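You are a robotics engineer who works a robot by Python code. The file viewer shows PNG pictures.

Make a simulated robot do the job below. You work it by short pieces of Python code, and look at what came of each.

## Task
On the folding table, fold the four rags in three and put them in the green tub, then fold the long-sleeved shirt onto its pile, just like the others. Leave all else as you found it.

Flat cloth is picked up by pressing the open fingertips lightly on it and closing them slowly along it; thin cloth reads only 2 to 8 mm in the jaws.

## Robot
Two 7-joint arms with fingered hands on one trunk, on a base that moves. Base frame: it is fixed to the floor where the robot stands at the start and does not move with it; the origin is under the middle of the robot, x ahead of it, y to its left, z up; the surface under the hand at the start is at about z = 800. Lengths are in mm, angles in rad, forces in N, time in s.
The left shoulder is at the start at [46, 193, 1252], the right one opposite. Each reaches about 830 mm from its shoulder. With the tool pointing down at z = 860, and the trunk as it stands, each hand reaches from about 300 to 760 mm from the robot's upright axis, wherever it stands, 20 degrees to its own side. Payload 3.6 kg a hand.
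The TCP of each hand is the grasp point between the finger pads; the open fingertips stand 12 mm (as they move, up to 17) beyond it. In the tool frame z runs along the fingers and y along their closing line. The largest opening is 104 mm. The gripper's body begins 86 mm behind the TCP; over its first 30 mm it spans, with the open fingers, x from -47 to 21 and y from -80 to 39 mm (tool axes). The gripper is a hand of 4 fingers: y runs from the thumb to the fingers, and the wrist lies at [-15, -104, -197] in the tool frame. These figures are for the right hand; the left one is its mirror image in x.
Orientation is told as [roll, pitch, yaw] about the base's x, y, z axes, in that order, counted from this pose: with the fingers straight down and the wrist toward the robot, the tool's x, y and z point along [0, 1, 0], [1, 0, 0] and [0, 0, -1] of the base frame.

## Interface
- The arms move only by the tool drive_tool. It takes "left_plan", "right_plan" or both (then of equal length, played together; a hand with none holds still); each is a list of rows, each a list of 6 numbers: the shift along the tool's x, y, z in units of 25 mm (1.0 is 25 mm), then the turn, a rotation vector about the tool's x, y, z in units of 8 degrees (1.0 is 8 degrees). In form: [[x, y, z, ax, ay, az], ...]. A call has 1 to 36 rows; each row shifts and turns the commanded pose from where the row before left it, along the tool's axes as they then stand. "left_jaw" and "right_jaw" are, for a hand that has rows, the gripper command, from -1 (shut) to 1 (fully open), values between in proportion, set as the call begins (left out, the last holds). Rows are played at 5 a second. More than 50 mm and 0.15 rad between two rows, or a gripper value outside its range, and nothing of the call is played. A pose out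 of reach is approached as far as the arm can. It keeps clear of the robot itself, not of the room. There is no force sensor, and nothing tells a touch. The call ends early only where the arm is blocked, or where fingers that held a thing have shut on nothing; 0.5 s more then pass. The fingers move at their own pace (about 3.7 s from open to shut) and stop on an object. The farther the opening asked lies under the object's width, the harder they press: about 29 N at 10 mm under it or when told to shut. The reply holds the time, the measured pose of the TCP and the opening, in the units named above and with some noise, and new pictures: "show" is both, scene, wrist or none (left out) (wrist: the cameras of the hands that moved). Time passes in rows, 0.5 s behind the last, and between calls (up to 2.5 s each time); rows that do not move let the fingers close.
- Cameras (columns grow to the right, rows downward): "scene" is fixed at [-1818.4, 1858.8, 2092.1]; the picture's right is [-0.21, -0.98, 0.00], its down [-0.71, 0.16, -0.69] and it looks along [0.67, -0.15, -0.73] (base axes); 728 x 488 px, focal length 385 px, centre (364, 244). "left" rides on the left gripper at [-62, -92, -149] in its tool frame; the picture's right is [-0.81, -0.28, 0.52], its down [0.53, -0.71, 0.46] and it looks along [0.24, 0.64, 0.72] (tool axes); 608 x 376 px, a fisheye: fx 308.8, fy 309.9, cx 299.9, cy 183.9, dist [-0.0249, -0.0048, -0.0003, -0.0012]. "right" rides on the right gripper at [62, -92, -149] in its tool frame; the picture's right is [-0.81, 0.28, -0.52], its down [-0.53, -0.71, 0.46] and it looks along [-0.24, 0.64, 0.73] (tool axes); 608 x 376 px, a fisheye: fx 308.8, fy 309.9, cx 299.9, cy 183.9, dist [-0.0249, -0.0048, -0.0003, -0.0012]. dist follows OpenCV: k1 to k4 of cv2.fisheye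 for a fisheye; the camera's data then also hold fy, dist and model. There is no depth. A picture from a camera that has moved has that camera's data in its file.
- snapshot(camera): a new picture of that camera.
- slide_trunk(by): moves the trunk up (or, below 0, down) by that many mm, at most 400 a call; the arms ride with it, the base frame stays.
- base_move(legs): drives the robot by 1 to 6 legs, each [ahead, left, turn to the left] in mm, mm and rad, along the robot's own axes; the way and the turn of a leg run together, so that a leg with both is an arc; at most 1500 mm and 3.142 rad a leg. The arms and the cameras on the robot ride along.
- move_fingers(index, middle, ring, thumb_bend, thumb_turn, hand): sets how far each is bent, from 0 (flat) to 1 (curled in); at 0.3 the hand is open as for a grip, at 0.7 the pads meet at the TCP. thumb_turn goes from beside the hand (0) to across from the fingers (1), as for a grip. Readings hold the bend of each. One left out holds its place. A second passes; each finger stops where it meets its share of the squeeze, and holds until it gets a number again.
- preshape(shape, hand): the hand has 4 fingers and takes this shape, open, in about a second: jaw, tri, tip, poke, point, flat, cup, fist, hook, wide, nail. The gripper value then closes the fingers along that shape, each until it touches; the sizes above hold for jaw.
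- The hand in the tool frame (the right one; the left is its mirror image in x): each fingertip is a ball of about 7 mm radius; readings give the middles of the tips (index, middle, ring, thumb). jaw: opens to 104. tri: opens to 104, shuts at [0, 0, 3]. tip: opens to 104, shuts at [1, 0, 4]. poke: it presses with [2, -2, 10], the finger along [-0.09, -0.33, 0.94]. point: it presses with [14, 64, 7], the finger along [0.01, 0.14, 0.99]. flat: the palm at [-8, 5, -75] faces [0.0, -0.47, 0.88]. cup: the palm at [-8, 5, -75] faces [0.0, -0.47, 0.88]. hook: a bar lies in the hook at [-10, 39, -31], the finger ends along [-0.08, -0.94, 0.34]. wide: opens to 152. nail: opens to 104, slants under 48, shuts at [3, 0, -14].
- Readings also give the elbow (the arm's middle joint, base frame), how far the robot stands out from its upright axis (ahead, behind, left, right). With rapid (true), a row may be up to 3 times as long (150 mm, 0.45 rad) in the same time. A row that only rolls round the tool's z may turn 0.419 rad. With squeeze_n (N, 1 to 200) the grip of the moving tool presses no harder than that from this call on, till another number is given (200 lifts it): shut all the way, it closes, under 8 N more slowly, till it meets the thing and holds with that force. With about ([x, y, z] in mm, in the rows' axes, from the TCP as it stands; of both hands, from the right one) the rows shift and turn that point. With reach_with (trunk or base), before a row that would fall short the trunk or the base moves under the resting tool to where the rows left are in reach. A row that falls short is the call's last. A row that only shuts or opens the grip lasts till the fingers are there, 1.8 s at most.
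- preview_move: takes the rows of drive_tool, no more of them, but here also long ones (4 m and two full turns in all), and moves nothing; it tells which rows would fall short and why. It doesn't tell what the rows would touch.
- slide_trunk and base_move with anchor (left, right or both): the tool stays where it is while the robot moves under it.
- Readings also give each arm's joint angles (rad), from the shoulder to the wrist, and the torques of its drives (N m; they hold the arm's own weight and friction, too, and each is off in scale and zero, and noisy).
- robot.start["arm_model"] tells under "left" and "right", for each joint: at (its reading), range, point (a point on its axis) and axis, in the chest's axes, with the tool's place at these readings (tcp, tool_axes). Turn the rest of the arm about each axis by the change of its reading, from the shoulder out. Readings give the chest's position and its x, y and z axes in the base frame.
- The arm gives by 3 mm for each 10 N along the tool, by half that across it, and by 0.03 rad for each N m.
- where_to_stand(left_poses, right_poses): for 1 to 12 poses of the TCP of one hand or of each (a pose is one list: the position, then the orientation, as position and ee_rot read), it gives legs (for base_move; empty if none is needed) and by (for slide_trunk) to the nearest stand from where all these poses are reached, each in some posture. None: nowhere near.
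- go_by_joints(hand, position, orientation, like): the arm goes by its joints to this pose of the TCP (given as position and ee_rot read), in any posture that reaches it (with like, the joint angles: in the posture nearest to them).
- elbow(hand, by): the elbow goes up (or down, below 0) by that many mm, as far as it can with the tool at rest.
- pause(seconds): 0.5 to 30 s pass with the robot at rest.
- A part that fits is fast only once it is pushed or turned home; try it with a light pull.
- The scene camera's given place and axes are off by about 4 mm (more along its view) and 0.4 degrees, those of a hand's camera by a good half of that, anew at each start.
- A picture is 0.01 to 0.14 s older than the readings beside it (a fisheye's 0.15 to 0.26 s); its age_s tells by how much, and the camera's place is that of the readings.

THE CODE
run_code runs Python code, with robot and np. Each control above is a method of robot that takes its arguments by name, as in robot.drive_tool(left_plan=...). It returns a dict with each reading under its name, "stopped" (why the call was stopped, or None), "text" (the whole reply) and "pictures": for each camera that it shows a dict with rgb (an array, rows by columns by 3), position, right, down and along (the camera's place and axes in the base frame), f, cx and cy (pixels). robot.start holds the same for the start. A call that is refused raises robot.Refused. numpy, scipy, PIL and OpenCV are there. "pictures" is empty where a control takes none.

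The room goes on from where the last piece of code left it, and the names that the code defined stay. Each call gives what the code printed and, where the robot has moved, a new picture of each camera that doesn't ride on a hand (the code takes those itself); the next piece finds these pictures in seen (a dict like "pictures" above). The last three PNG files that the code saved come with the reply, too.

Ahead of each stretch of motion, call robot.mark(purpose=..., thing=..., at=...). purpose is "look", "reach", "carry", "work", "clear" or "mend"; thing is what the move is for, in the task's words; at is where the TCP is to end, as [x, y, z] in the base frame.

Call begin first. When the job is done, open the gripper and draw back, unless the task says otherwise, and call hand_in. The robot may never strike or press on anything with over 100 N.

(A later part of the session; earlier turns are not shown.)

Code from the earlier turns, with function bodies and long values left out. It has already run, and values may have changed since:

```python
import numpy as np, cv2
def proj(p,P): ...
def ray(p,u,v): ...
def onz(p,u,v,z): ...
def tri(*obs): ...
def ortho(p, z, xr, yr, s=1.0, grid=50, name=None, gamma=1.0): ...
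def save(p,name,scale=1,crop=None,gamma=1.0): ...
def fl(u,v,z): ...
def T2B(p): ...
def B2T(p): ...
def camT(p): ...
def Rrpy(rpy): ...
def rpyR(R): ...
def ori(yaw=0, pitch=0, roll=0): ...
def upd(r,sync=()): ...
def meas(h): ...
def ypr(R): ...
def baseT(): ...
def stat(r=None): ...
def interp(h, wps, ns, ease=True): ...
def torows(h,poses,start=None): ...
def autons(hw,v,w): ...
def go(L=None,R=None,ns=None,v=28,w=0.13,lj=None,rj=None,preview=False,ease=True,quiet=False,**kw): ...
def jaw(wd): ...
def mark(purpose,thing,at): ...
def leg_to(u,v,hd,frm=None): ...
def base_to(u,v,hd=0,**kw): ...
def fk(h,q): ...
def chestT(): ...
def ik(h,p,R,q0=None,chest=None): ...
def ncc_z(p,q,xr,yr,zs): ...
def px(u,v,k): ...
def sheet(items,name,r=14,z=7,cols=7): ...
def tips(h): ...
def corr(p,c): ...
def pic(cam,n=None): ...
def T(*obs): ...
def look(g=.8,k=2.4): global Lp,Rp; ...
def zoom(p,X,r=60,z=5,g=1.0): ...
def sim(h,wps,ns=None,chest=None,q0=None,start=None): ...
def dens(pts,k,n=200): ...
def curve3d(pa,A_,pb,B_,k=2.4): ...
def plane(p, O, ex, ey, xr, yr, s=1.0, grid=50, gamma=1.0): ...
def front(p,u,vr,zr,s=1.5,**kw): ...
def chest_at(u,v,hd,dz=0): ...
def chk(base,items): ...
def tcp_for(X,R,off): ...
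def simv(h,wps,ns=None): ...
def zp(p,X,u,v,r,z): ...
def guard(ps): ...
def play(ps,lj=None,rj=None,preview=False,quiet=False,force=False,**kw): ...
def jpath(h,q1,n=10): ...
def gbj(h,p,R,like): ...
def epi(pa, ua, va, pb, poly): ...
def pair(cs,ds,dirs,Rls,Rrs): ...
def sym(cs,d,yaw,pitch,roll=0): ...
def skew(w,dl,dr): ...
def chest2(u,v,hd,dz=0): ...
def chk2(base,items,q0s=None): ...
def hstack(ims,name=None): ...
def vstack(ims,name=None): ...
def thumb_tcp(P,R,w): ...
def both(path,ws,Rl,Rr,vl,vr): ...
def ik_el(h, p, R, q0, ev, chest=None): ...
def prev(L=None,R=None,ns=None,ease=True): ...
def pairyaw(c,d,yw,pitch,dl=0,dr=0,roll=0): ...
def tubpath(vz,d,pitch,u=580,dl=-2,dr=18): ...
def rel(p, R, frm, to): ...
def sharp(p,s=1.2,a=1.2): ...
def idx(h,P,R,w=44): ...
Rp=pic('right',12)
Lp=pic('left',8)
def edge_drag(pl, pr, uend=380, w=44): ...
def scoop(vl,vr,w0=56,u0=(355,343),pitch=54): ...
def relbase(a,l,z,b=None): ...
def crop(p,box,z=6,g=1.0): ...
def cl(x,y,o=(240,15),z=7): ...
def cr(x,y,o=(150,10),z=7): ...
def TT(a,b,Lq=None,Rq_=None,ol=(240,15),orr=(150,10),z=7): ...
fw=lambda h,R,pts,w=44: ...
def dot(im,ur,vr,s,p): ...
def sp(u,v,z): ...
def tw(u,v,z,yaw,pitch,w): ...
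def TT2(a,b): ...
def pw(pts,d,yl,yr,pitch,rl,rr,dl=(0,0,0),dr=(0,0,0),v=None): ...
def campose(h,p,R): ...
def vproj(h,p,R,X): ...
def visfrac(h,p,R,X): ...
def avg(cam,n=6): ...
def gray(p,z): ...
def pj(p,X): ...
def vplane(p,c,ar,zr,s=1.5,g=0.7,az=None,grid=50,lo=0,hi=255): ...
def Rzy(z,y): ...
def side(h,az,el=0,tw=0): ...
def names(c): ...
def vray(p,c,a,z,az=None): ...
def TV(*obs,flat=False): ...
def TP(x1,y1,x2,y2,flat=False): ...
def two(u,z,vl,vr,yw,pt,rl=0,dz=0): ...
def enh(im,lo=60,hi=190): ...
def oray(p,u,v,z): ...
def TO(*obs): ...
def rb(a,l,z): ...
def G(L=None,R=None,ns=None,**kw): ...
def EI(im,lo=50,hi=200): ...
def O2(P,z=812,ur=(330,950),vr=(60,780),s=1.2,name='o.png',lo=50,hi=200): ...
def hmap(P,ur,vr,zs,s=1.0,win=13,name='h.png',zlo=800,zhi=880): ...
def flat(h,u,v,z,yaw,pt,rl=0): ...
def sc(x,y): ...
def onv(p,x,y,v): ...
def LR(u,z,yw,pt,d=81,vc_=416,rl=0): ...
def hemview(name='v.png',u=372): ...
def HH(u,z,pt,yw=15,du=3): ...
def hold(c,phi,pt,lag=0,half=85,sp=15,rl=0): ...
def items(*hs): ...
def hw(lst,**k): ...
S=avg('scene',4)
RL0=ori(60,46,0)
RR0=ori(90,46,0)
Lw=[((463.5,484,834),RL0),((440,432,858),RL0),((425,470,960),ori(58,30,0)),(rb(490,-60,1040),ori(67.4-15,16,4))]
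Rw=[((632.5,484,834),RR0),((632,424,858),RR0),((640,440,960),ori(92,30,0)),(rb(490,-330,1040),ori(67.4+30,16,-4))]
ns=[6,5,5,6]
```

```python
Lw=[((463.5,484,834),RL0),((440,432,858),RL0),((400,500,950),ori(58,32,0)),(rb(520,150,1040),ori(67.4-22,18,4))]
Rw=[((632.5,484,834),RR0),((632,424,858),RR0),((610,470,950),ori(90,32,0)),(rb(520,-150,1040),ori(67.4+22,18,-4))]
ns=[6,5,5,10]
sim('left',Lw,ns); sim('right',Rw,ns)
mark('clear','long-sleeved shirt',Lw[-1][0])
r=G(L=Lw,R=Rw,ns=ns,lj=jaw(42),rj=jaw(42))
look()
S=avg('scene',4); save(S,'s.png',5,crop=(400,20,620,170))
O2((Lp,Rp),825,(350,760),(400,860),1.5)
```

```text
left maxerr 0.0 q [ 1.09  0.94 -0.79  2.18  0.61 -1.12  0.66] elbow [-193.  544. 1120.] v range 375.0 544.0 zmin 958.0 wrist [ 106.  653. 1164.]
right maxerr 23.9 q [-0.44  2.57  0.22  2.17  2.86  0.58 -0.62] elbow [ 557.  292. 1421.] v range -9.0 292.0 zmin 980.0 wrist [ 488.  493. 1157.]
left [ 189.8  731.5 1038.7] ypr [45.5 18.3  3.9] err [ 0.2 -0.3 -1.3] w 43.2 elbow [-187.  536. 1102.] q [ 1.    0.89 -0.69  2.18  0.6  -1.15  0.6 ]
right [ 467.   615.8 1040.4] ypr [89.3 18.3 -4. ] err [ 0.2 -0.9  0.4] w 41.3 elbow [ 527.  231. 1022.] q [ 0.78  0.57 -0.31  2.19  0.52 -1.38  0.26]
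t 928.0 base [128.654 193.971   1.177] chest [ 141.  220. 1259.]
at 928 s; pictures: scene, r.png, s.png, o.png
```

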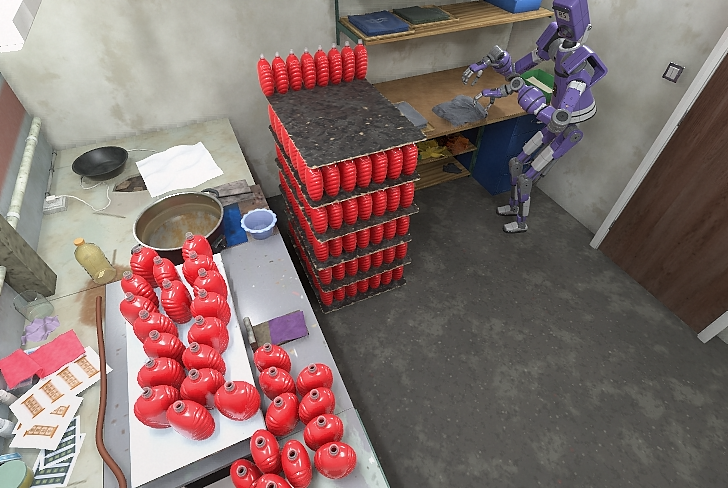

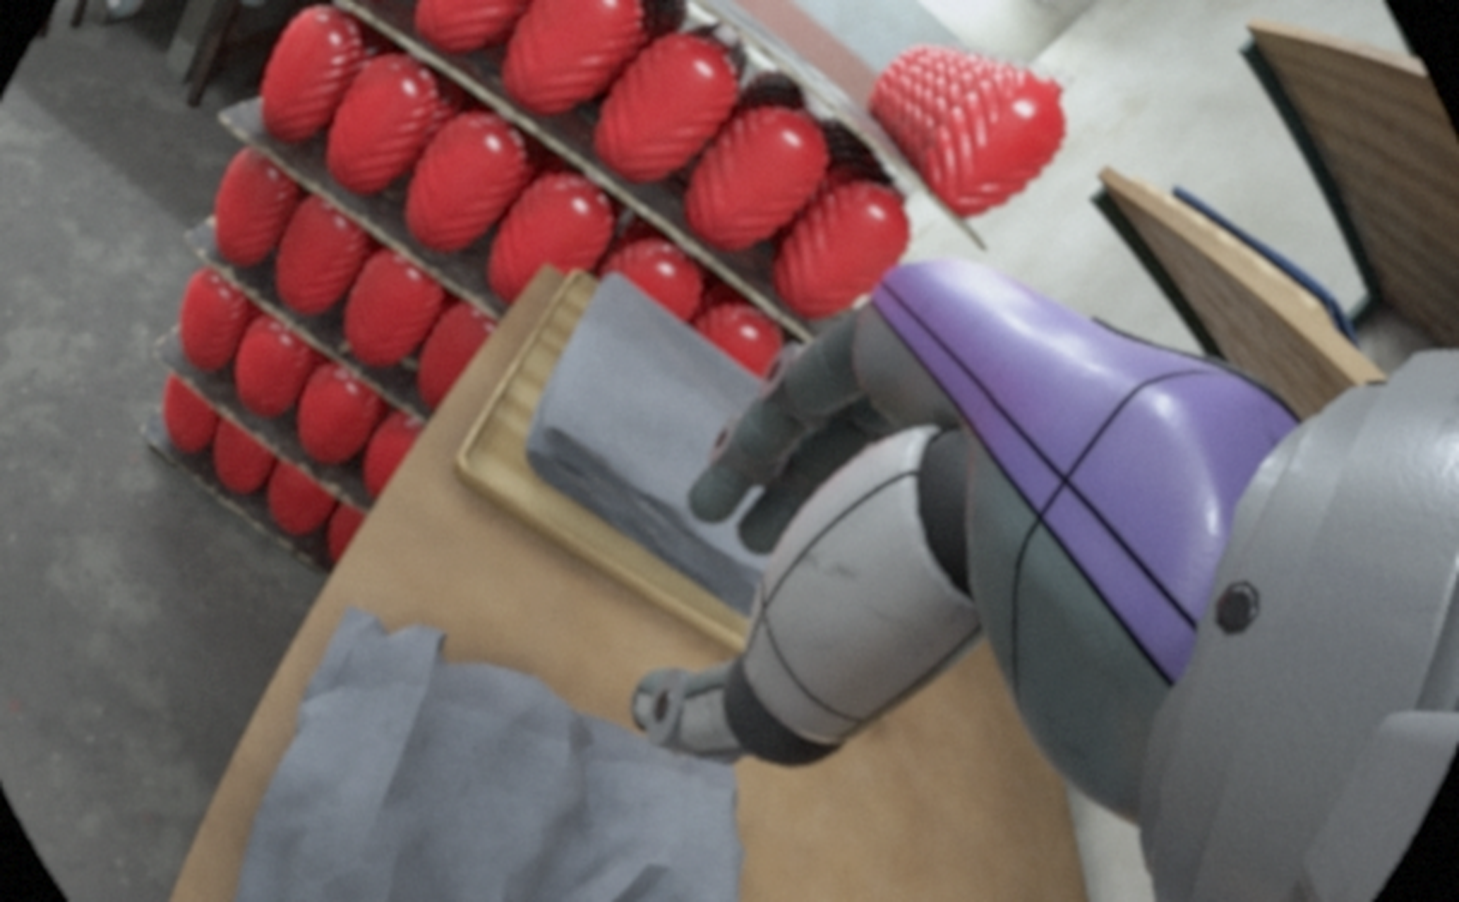

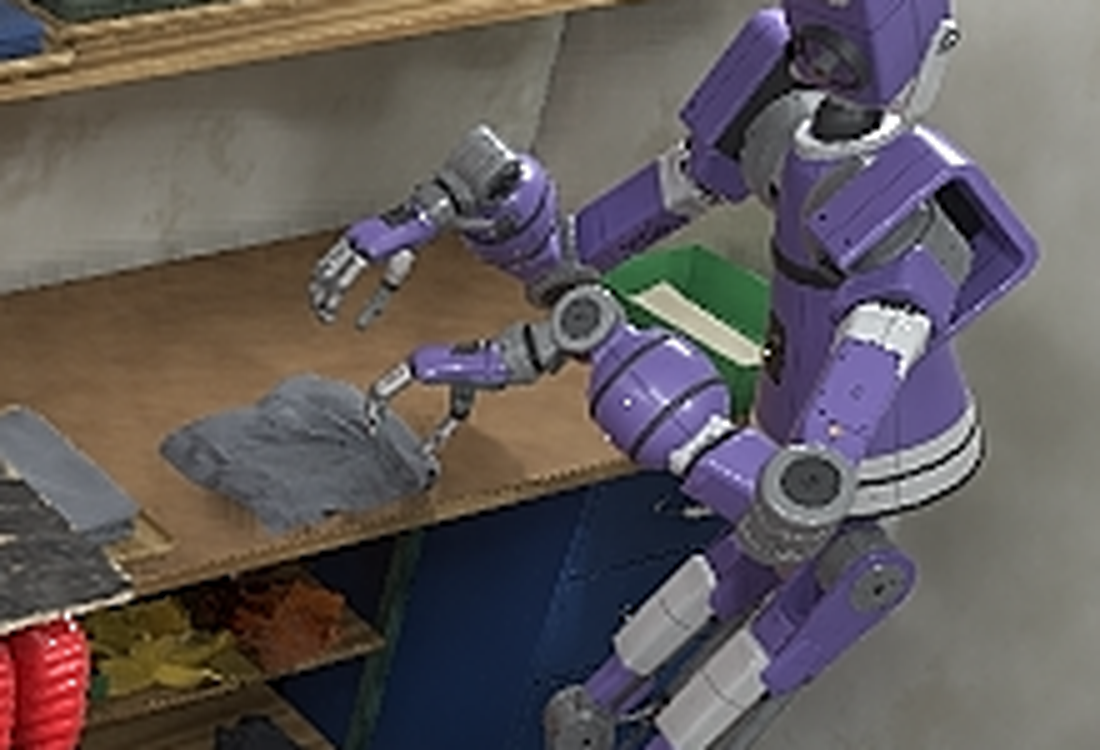

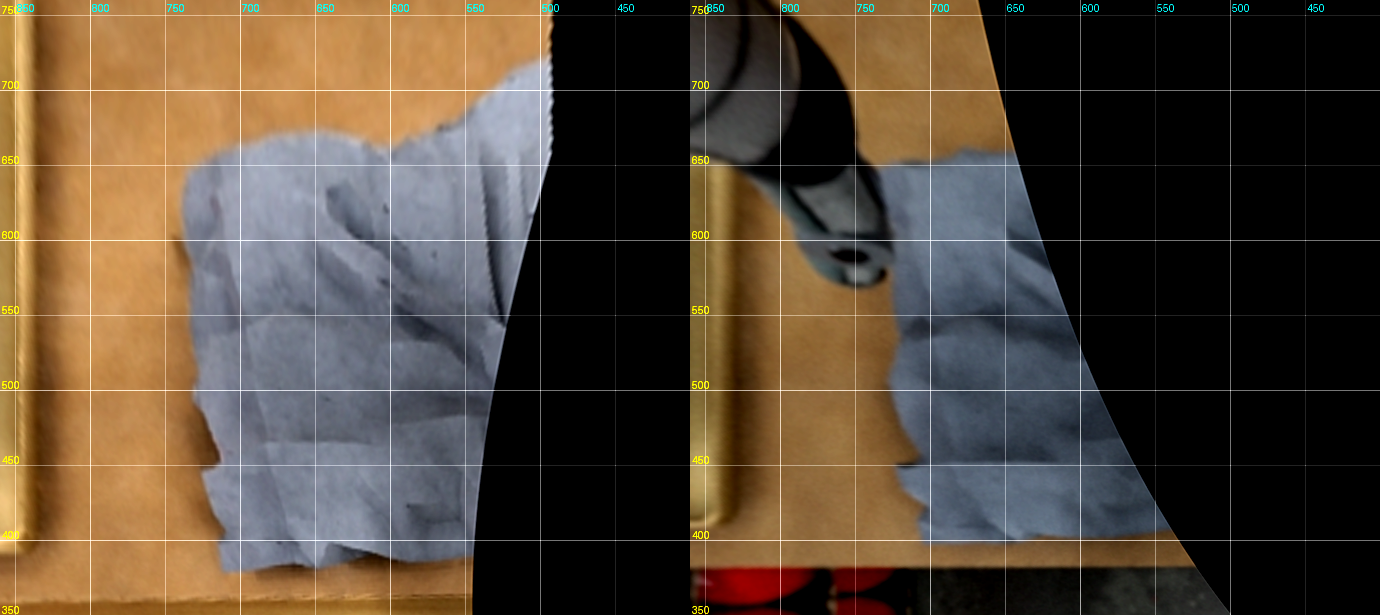

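```python
q0={'left':np.array([1.0,0.89,-0.69,2.18,0.6,-1.15,0.6]),'right':np.array([0.9,0.6,-0.6,2.19,0.52,-1.38,0.5])}
def scan(b,hs):
    ch=chest2(*b); qq=dict(q0); m6=[];es=[];el=[]
    for L,R in hs:
        for h,(p,Rm) in (('left',L),('right',R)):
            qq[h],e,pts=ik(h,p,Rm,qq[h],ch); m6.append(qq[h][5]); es.append(e)
            if h=='left': el.append(pts[3].round())
    return np.round(es),np.round(m6,2),el
for bu in (130,180):
  for bv in (760,850,940):
    for hd in (-50,-65):
        e,m,el=scan((bu,bv,hd,0),[hold((548,480,820),-90,-8,-5),hold((548,510,815),-90,-8,-5),hold((530,520,1130),-85,28,-5)])
        print((bu,bv,hd),e,m,el[0],el[-1])
print()
for bu in (0,70,140):
  for bv in (700,790,880):
    for hd in (10,25):
        e,m,el=scan((bu,bv,hd,0),[hold((730,1031,1180),0,30,-8),hold((620,1031,1000),0,36,-8),hold((490,1031,885),0,46,-8)])
        print((bu,bv,hd),e,m,*el)
```

```text
(130, 760, -50) [0. 0. 0. 0. 0. 8.] [-1.09 -1.71 -1.07 -1.73 -1.04 -2.01] [ 553.  819. 1060.] [ 566.  947. 1109.]
(130, 760, -65) [ 0.  0.  0.  0.  0. 25.] [-0.92 -1.6  -0.85 -1.62 -0.38 -2.01] [ 593.  826. 1096.] [ 570.  987. 1295.]
(130, 850, -50) [0. 0. 0. 0. 0. 0.] [-1.08 -1.59 -1.1  -1.62 -1.14 -2.01] [ 528.  805. 1073.] [ 574.  936. 1088.]
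(130, 850, -65) [0. 0. 0. 0. 0. 0.] [-1.03 -1.46 -1.01 -1.5  -0.43 -2.01] [ 570.  824. 1070.] [ 616.  998. 1259.]
(130, 940, -50) [30.  0.  9.  0.  0.  0.] [-0.87 -1.43 -0.92 -1.48 -1.24 -1.99] [ 480.  792. 1138.] [ 546.  919. 1081.]
(130, 940, -65) [0. 0. 0. 0. 0. 0.] [-1.03 -1.27 -1.06 -1.33 -1.12 -1.83] [ 525.  800. 1092.] [ 588.  941. 1090.]
(180, 760, -50) [0. 0. 0. 0. 0. 2.] [-1.06 -1.77 -1.03 -1.79 -0.94 -2.01] [ 602.  834. 1058.] [ 616.  966. 1123.]
(180, 760, -65) [ 0.  0.  0.  0.  0. 14.] [-0.86 -1.68 -0.78 -1.7  -0.27 -2.01] [ 647.  832. 1105.] [ 612.  994. 1305.]
(180, 850, -50) [0. 0. 0. 0. 0. 0.] [-1.08 -1.65 -1.08 -1.68 -1.08 -2.01] [ 578.  828. 1059.] [ 626.  949. 1093.]
(180, 850, -65) [0. 0. 0. 0. 0. 0.] [-1.   -1.55 -0.97 -1.58 -0.43 -2.01] [ 622.  836. 1069.] [ 666.  999. 1260.]
(180, 940, -50) [3. 0. 0. 0. 0. 0.] [-0.91 -1.5  -1.06 -1.54 -1.29 -2.01] [ 514.  781. 1137.] [ 576.  913. 1060.]
(180, 940, -65) [0. 0. 0. 0. 0. 0.] [-1.03 -1.38 -1.04 -1.43 -1.06 -1.9 ] [ 580.  827. 1072.] [ 645.  953. 1098.]

(0, 700, 10) [0. 0. 0. 0. 0. 0.] [-0.84 -0.82 -0.59 -0.9  -0.62 -0.94] [ 281. 1058. 1227.] [ 142. 1101. 1053.] [  27. 1016.  963.]
(0, 700, 25) [40.  0. 55.  0. 90.  0.] [-0.62 -1.11 -0.77 -1.05 -1.17 -1.09] [ 250. 1017. 1270.] [ 227. 1050. 1192.] [ 153. 1076. 1083.]
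(0, 790, 10) [0. 0. 0. 0. 0. 0.] [-0.85 -1.02 -0.56 -0.91 -0.01 -0.78] [ 275. 1149. 1193.] [ 140. 1182. 1043.] [  -5. 1175. 1003.]
(0, 790, 25) [  6.   0.  99.   0. 134.   0.] [-0.65 -1.2  -0.75 -1.03 -1.22 -0.95] [ 262. 1071. 1275.] [ 241. 1112. 1190.] [ 157. 1134. 1059.]
(0, 880, 10) [0. 0. 0. 0. 0. 0.] [-0.89 -1.08 -0.67 -0.88 -0.17 -0.29] [ 286. 1215. 1183.] [ 156. 1242. 1028.] [  -8. 1195.  963.]
(0, 880, 25) [0. 0. 0. 0. 0. 0.] [-0.72 -1.21 -0.63 -0.95 -0.17 -0.28] [ 263. 1157. 1229.] [ 145. 1193. 1028.] [  -9. 1184.  961.]
(70, 700, 10) [0. 0. 0. 0. 0. 0.] [-0.94 -1.16 -0.46 -1.11  0.36 -1.16] [ 286. 1121. 1171.] [ 135. 1146. 1070.] [  31. 1162. 1096.]
(70, 700, 25) [0. 0. 0. 0. 0. 0.] [-0.88 -1.34 -0.61 -1.25 -0.65 -1.3 ] [ 282. 1076. 1204.] [ 144. 1100. 1046.] [  31. 1009.  961.]
(70, 790, 10) [0. 0. 0. 0. 0. 0.] [-0.96 -1.26 -0.58 -1.1   0.04 -1.04] [ 294. 1200. 1161.] [ 144. 1211. 1043.] [  -2. 1173. 1016.]
(70, 790, 25) [0. 0. 0. 0. 0. 0.] [-0.89 -1.41 -0.59 -1.21  0.01 -1.19] [ 280. 1162. 1181.] [ 142. 1180. 1035.] [  -4. 1174. 1007.]
(70, 880, 10) [0. 0. 0. 0. 0. 0.] [-1.05 -1.29 -0.73 -1.02 -0.12 -0.8 ] [ 317. 1260. 1154.] [ 169. 1274. 1025.] [  -6. 1196.  977.]
(70, 880, 25) [0. 0. 0. 0. 0. 0.] [-0.94 -1.4  -0.7  -1.09 -0.16 -0.99] [ 294. 1226. 1173.] [ 158. 1240. 1019.] [  -8. 1193.  966.]
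(140, 700, 10) [0. 0. 0. 0. 0. 0.] [-0.96 -1.39 -0.47 -1.31 -0.77 -1.37] [ 292. 1160. 1156.] [ 135. 1148. 1067.] [ 54. 976. 967.]
(140, 700, 25) [0. 0. 0. 0. 0. 0.] [-0.97 -1.56 -0.52 -1.45  0.37 -1.51] [ 290. 1127. 1162.] [ 137. 1135. 1057.] [  31. 1156. 1097.]
(140, 790, 10) [0. 0. 0. 0. 0. 0.] [-1.03 -1.47 -0.58 -1.28  0.14 -1.27] [ 310. 1237. 1150.] [ 146. 1220. 1044.] [   6. 1167. 1043.]
(140, 790, 25) [0. 0. 0. 0. 0. 0.] [-1.   -1.61 -0.6  -1.41  0.07 -1.42] [ 299. 1205. 1153.] [ 145. 1205. 1036.] [   0. 1172. 1024.]
(140, 880, 10) [0. 0. 0. 0. 0. 0.] [-1.17 -1.49 -0.76 -1.18 -0.64 -1.08] [ 348. 1294. 1139.] [ 179. 1296. 1030.] [  77. 1321. 1073.]
(140, 880, 25) [0. 0. 0. 0. 0. 0.] [-1.09 -1.59 -0.75 -1.27 -0.1  -1.24] [ 325. 1266. 1146.] [ 169. 1267. 1015.] [  -6. 1191.  983.]
at 928 s; pictures: none, as the robot has not moved
```

```python
mark('reach','long-sleeved shirt',(444,494,1040))
r=base_to(115,915,np.radians(-68))
print(r['stopped'], baseT())
look()
S=avg('scene',4); save(S,'s.png',5,crop=(370,20,590,190))
O2((Lp,Rp),830,(350,760),(360,800),1.5)
```

```text
left [ 448.5  481.6 1038.9] ypr [-91.6  18.3   3.9] err [0. 0. 0.] w 43.2 elbow [ 592.  881. 1102.] q [ 1.    0.89 -0.69  2.18  0.6  -1.15  0.6 ]
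right [ 166.5  377.7 1040.3] ypr [-47.9  18.3  -4. ] err [0. 0. 0.] w 41.3 elbow [-139.  618. 1022.] q [ 0.78  0.57 -0.31  2.19  0.52 -1.38  0.26]
t 936.4 base [123.84  911.695  -1.219] chest [ 136.  890. 1259.]
None [123.83972818 911.69491154  -1.219     ]
at 936 s; pictures: scene, r.png, s.png, o.png
```

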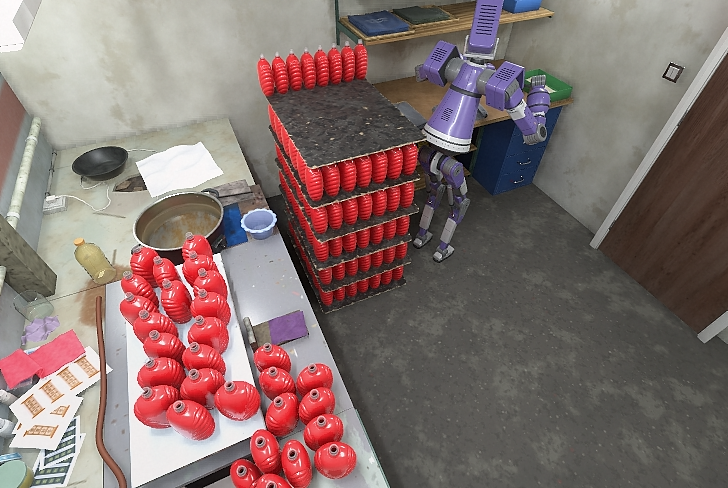

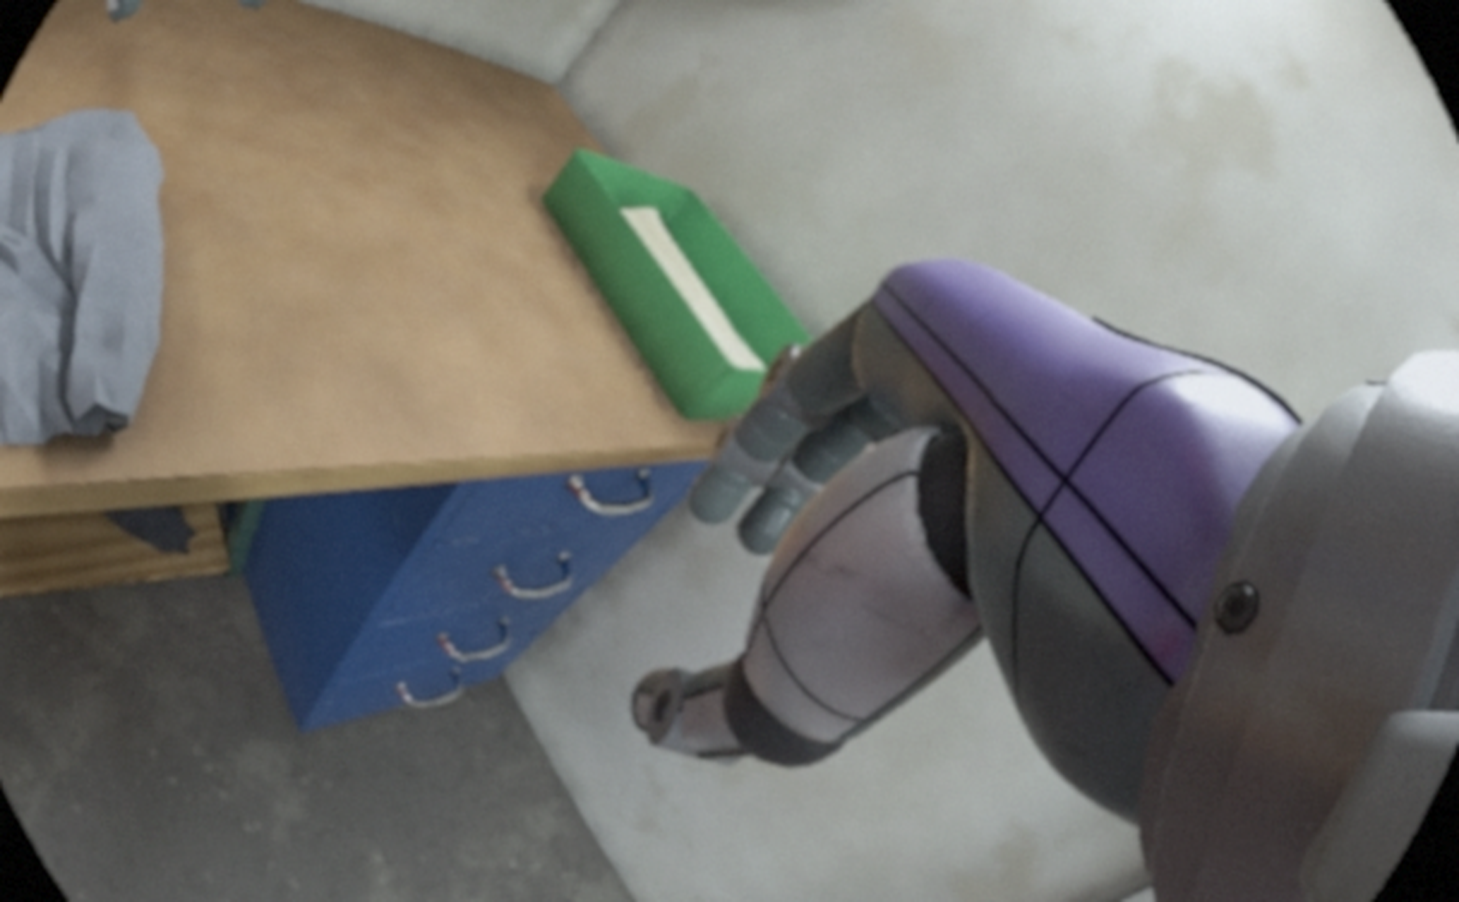

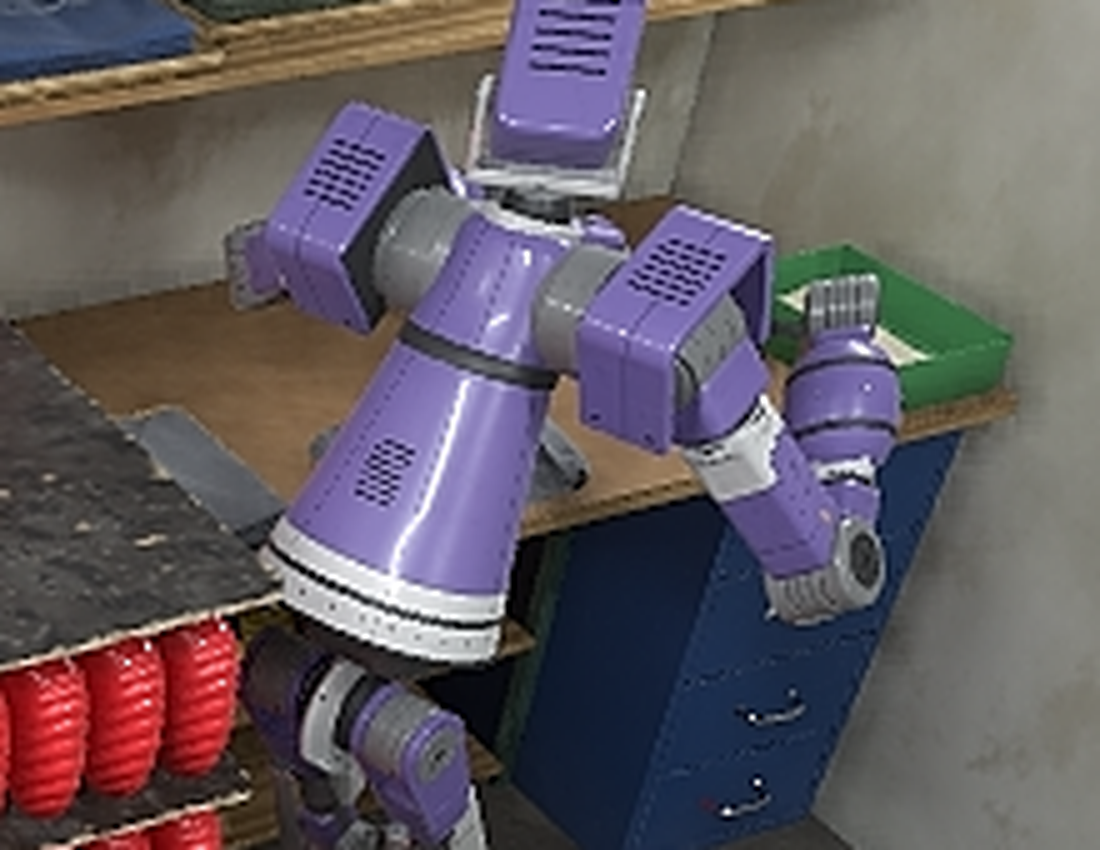

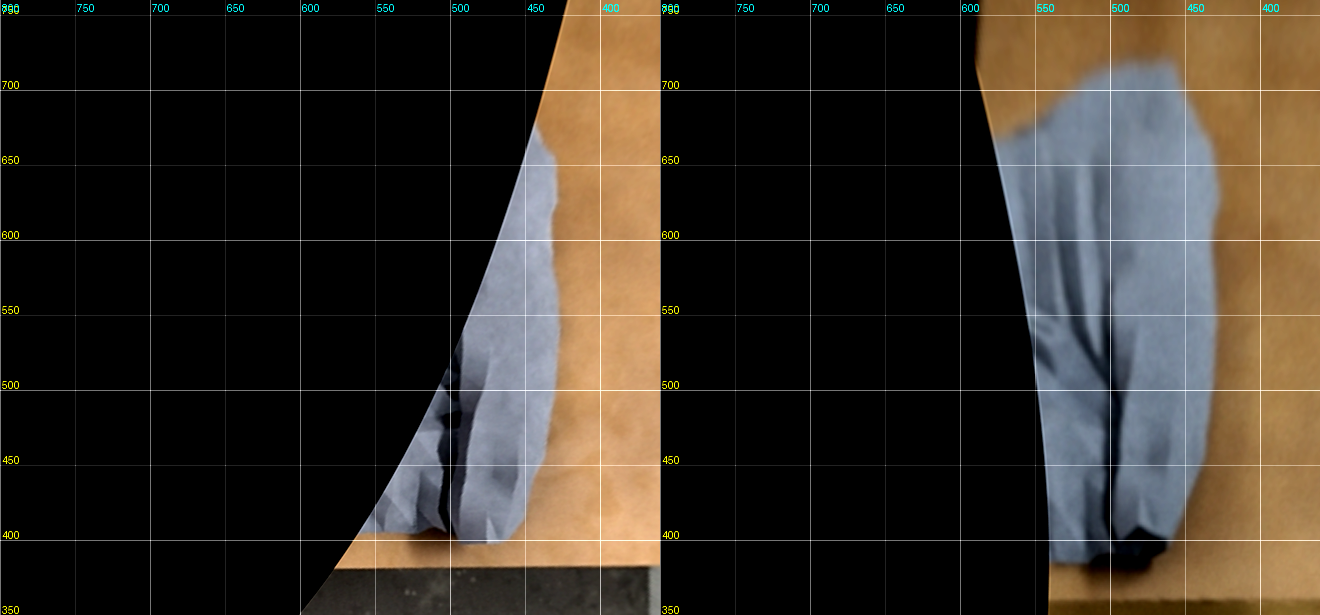

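```python
RL=ori(-100,-8,0); RR=ori(-70,-8,0)
Lw=[((620,455,915),RL),((622,456,821),RL)]
Rw=[((466,456,915),RR),((474,460,821),RR)]
ns=[12,6]
sim('left',Lw,ns); sim('right',Rw,ns)
mark('reach','long-sleeved shirt',(622,456,821))
G(L=Lw,R=Rw,ns=ns,lj=jaw(80),rj=jaw(80))
print(tips('left').round()); print(tips('right').round())
look()
```

```text
left maxerr 0.0 q [ 1.19  0.6  -0.79  0.86  1.21 -0.97 -0.56] elbow [ 548.  792. 1092.] v range 792.0 876.0 zmin 1092.0 wrist [645. 502. 983.]
right maxerr 0.0 q [ 1.23 -0.4  -0.95  0.59  0.1  -1.13  0.97] elbow [ 176.  642. 1091.] v range 597.0 646.0 zmin 1018.0 wrist [443. 501. 983.]
left [622.5 455.7 821.9] ypr [-99.8  -7.8   0.1] err [ 0.5 -0.3  0.9] w 78.8 elbow [ 550.  794. 1093.] q [ 1.19  0.61 -0.81  0.86  1.21 -0.96 -0.55]
right [474.7 461.3 821. ] ypr [-69.8  -8.   -0.1] err [ 0.7  1.3 -0. ] w 82.1 elbow [ 173.  619. 1114.] q [ 1.38 -0.34 -1.45  0.59  0.57 -1.08  1.14]
t 940.9 base [123.84  911.695  -1.219] chest [ 136.  890. 1259.]
[[609. 411. 812.]
 [625. 408. 811.]
 [643. 406. 815.]
 [631. 503. 826.]]
[[496. 420. 811.]
 [480. 415. 811.]
 [466. 409. 814.]
 [458. 506. 825.]]
at 941 s; pictures: scene, l.png, r.png
```

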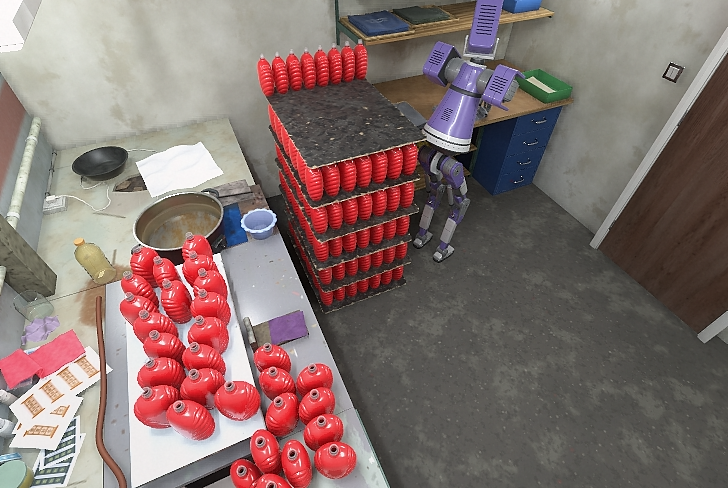

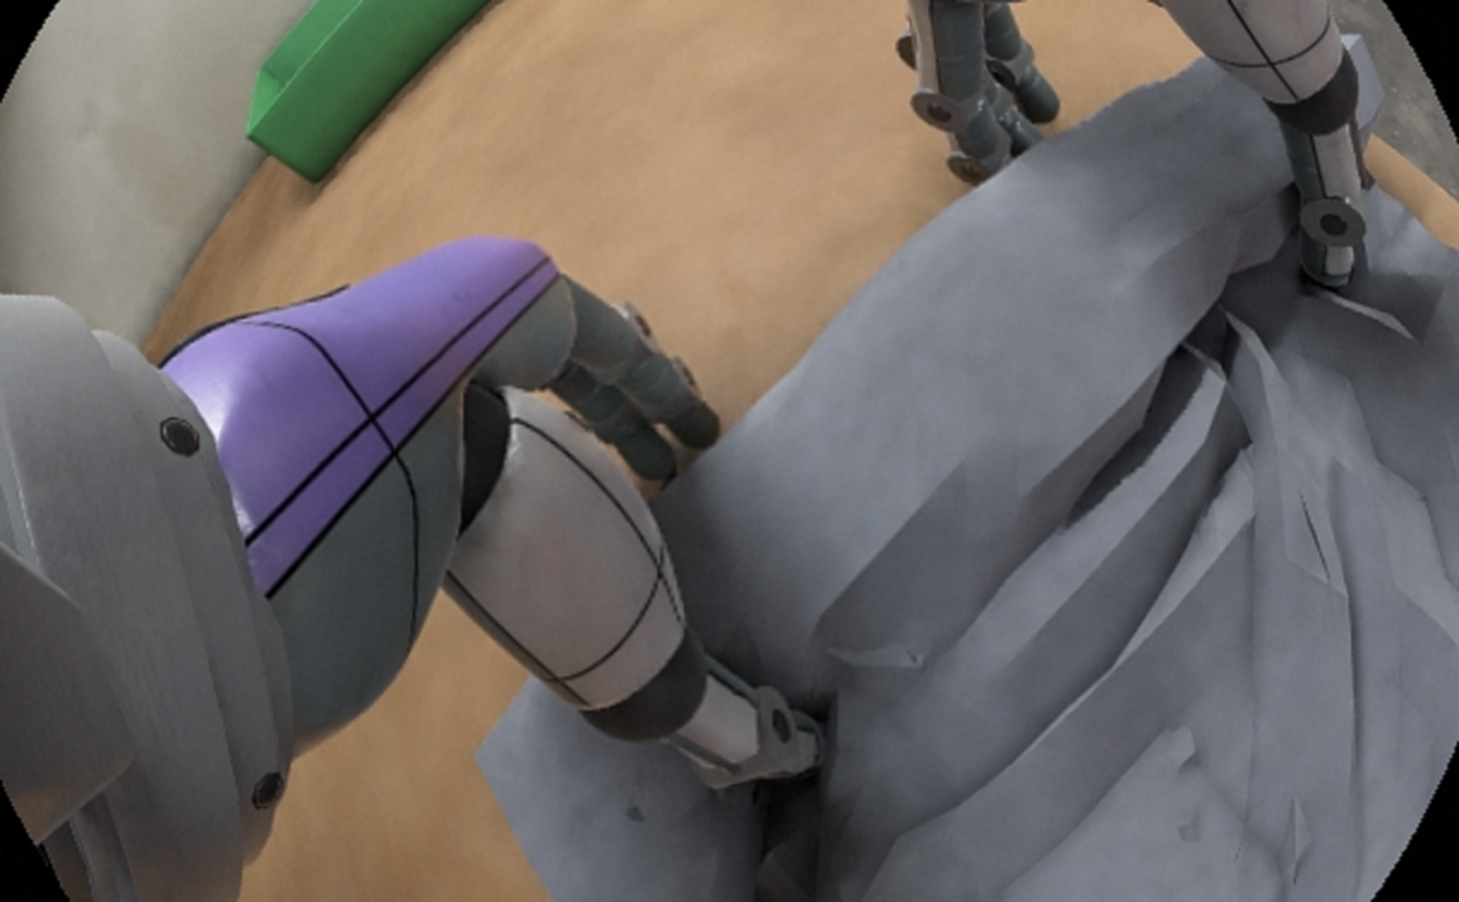

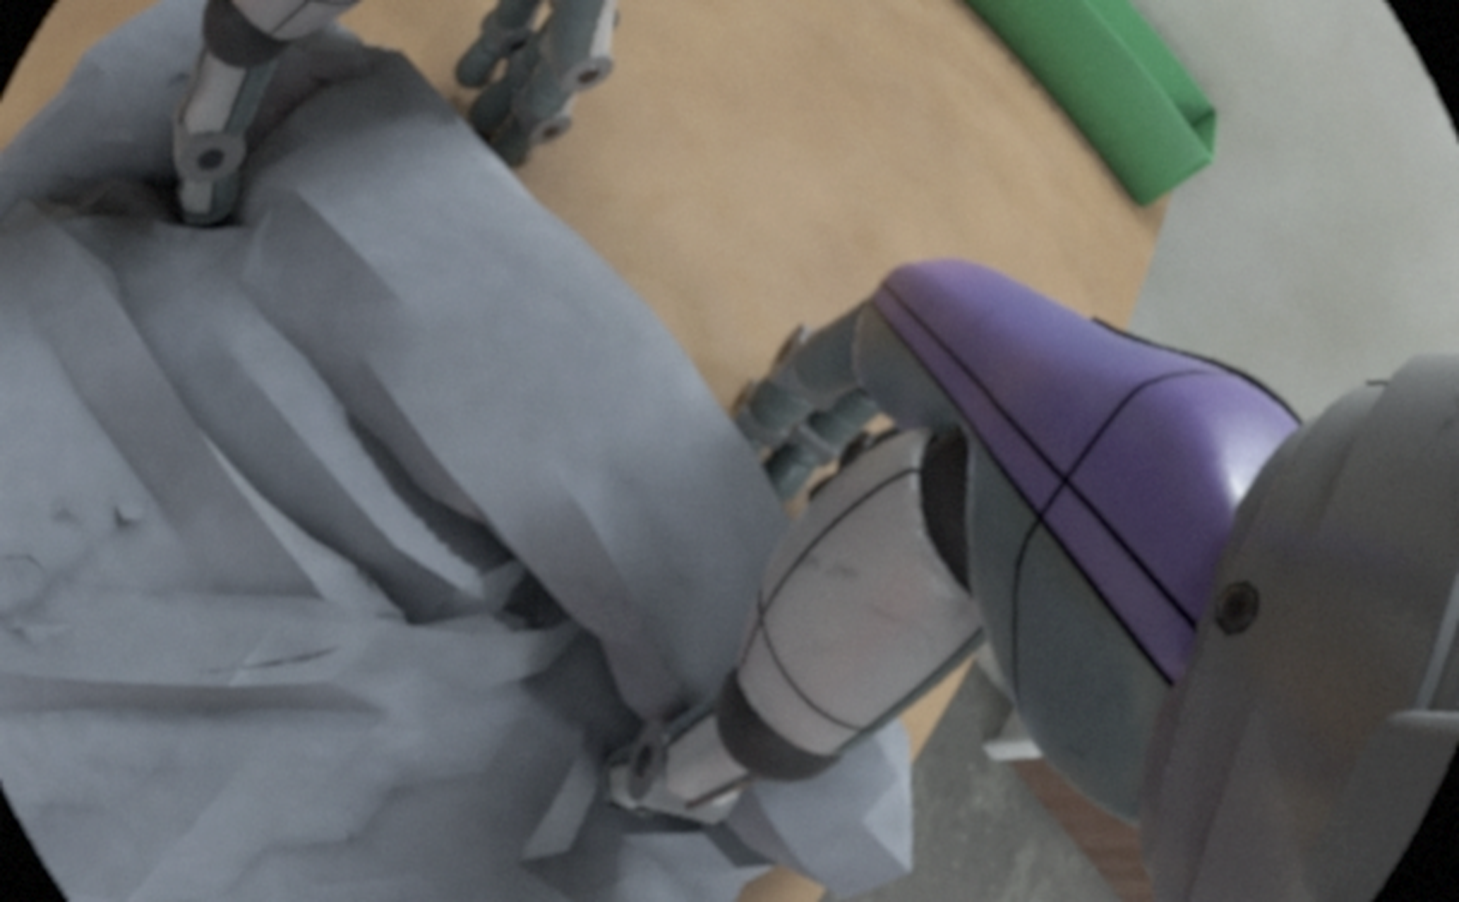

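```python
mark('work','long-sleeved shirt',(627,485,814))
G(L=[((622.7,460,816.5),RL),((627,485,814),RL),((627,485,814),RL)],R=[((472.6,464,816),RR),((464,488,813.5),RR),((464,488,813.5),RR)],ns=[2,10,5],lj=-1,rj=-1,squeeze_n=28,ease=False)
print(tips('left').round()); print(tips('right').round())
look()
```

```text
left [628.2 484.6 818.8] ypr [-99.8  -7.6   0.3] err [ 1.2 -0.4  4.8] w 4.3 elbow [ 564.  826. 1087.] q [ 1.11  0.7  -0.78  1.01  1.22 -0.96 -0.51]
right [464.5 489.6 816.7] ypr [-69.8  -8.1  -0. ] err [0.5 1.6 3.2] w 2.4 elbow [ 149.  607. 1096.] q [ 1.34 -0.25 -1.47  0.84  0.51 -1.19  1.26]
t 945.2 base [123.84  911.695  -1.219] chest [ 136.  890. 1259.]
[[622. 480. 816.]
 [634. 480. 814.]
 [655. 477. 819.]
 [631. 497. 818.]]
[[470. 488. 813.]
 [454. 486. 812.]
 [439. 480. 816.]
 [458. 507. 817.]]
at 945 s; pictures: scene, l.png, r.png
```

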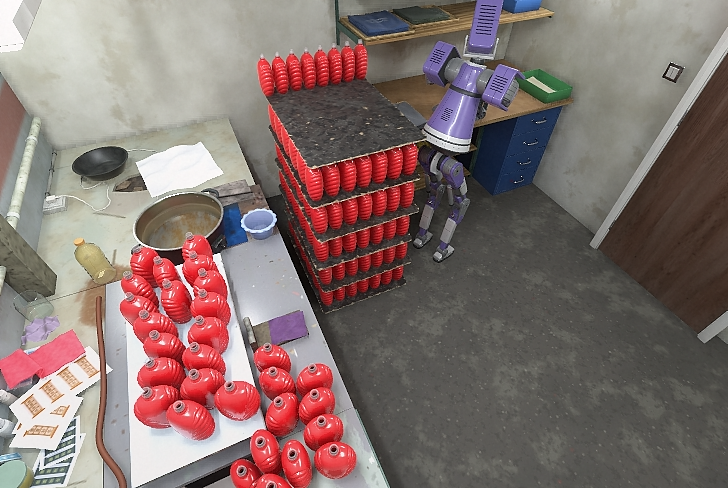

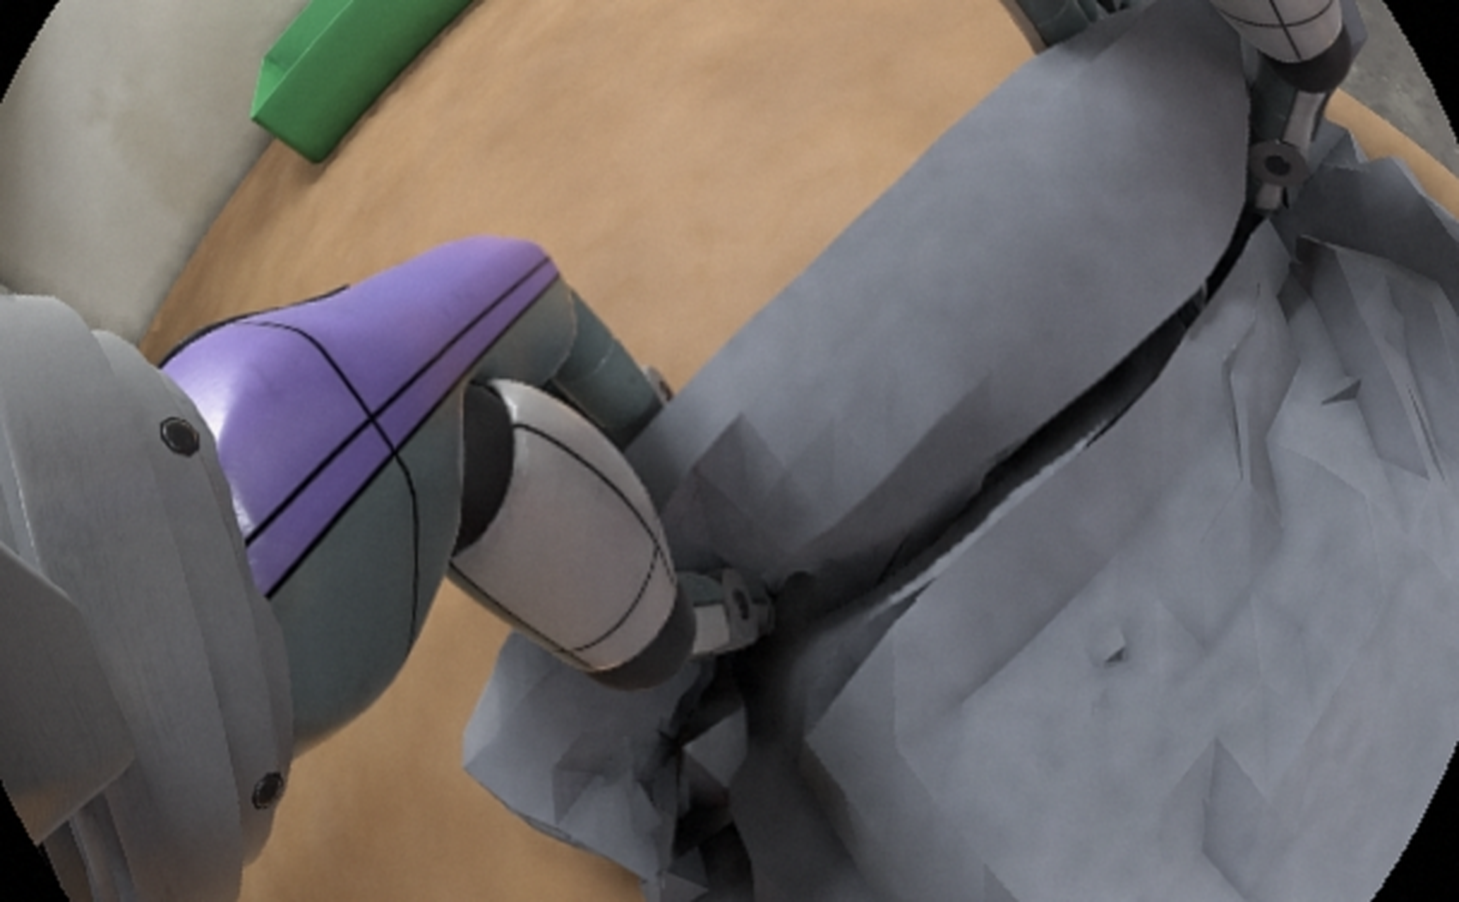

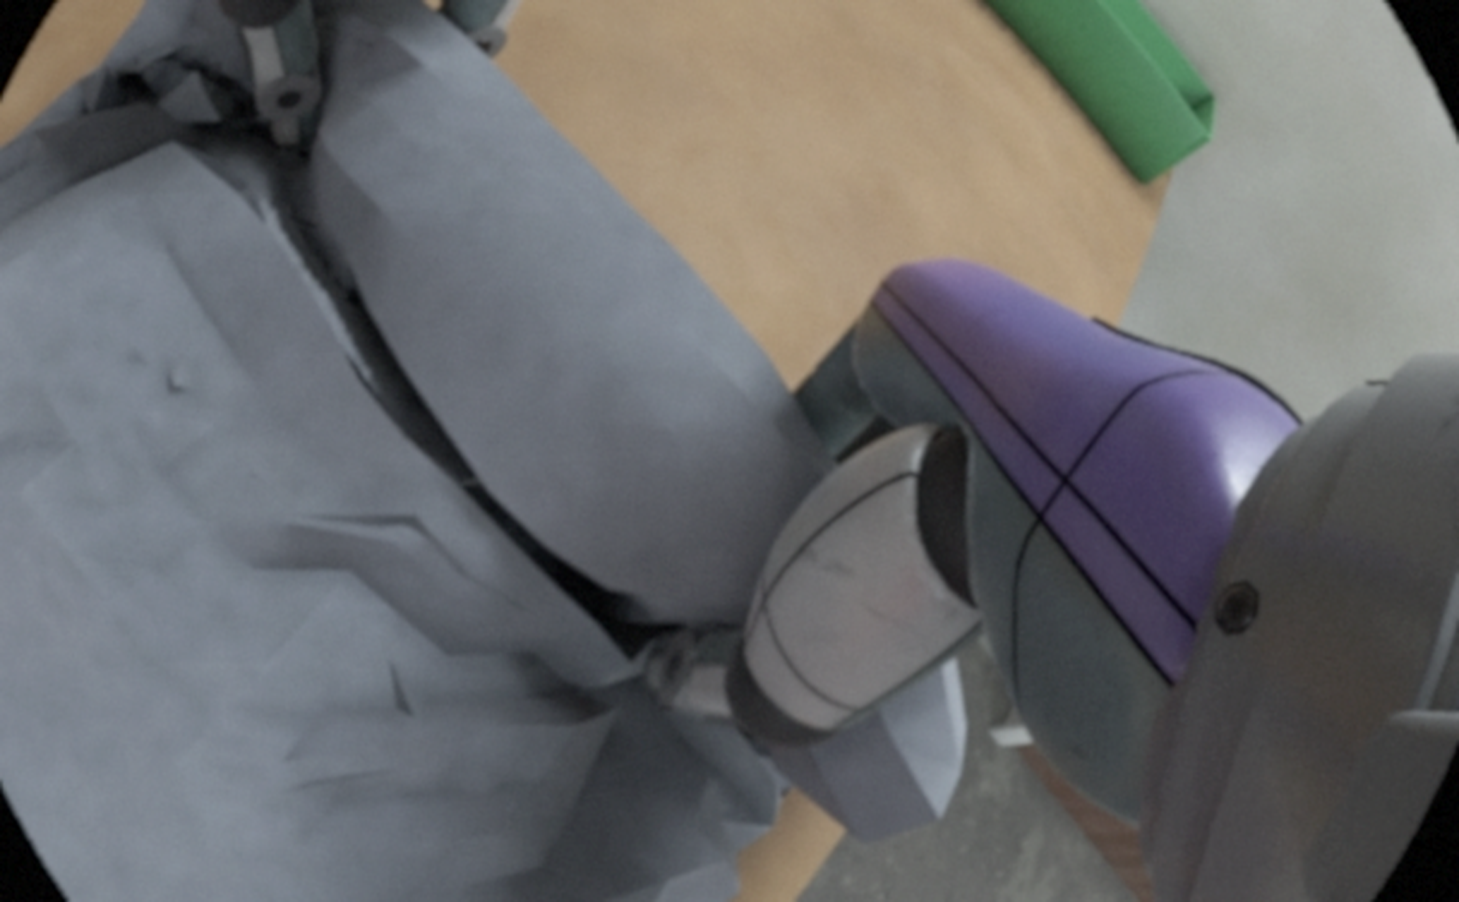

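```python
Lw,Rw=hw([((540,480,960),-89,10,-4),((495,400,1180),-85,36,-7)],half=82)
ns=[8,12]
sim('left',Lw,ns); sim('right',Rw,ns)
mark('carry','long-sleeved shirt',Lw[-1][0])
G(L=Lw,R=Rw,ns=ns)
print(tips('left').round()); print(tips('right').round())
look()
S=avg('scene',4); save(S,'s.png',5,crop=(400,20,620,170))
```

```text
left maxerr 0.0 q [ 1.21  0.91 -0.48  1.72  1.1  -0.83  0.08] elbow [ 606.  862. 1143.] v range 833.0 904.0 zmin 1085.0 wrist [ 599.  554. 1262.]
right maxerr 0.0 q [ 1.78  0.22 -1.35  1.78  0.24 -1.5   1.32] elbow [  32.  502. 1220.] v range 502.0 606.0 zmin 1094.0 wrist [ 333.  518. 1262.]
left [ 577.3  407.8 1181.2] ypr [-93.3  36.1   0.2] err [0.6 0.7 1.2] w 0.0 elbow [ 608.  864. 1144.] q [ 1.21  0.92 -0.48  1.73  1.11 -0.82  0.08]
right [ 414.1  393.6 1180.2] ypr [-62.9  36.1   0. ] err [0.8 0.7 0.2] w 0.0 elbow [  31.  500. 1233.] q [ 1.83  0.23 -1.4   1.78  0.27 -1.49  1.38]
t 950.8 base [123.84  911.695  -1.219] chest [ 136.  889. 1259.]
[[ 570.  398. 1183.]
 [ 587.  402. 1178.]
 [ 605.  407. 1181.]
 [ 575.  415. 1174.]]
[[ 422.  393. 1178.]
 [ 407.  385. 1178.]
 [ 391.  380. 1179.]
 [ 410.  403. 1170.]]
at 952 s; pictures: scene, l.png, r.png, s.png
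```

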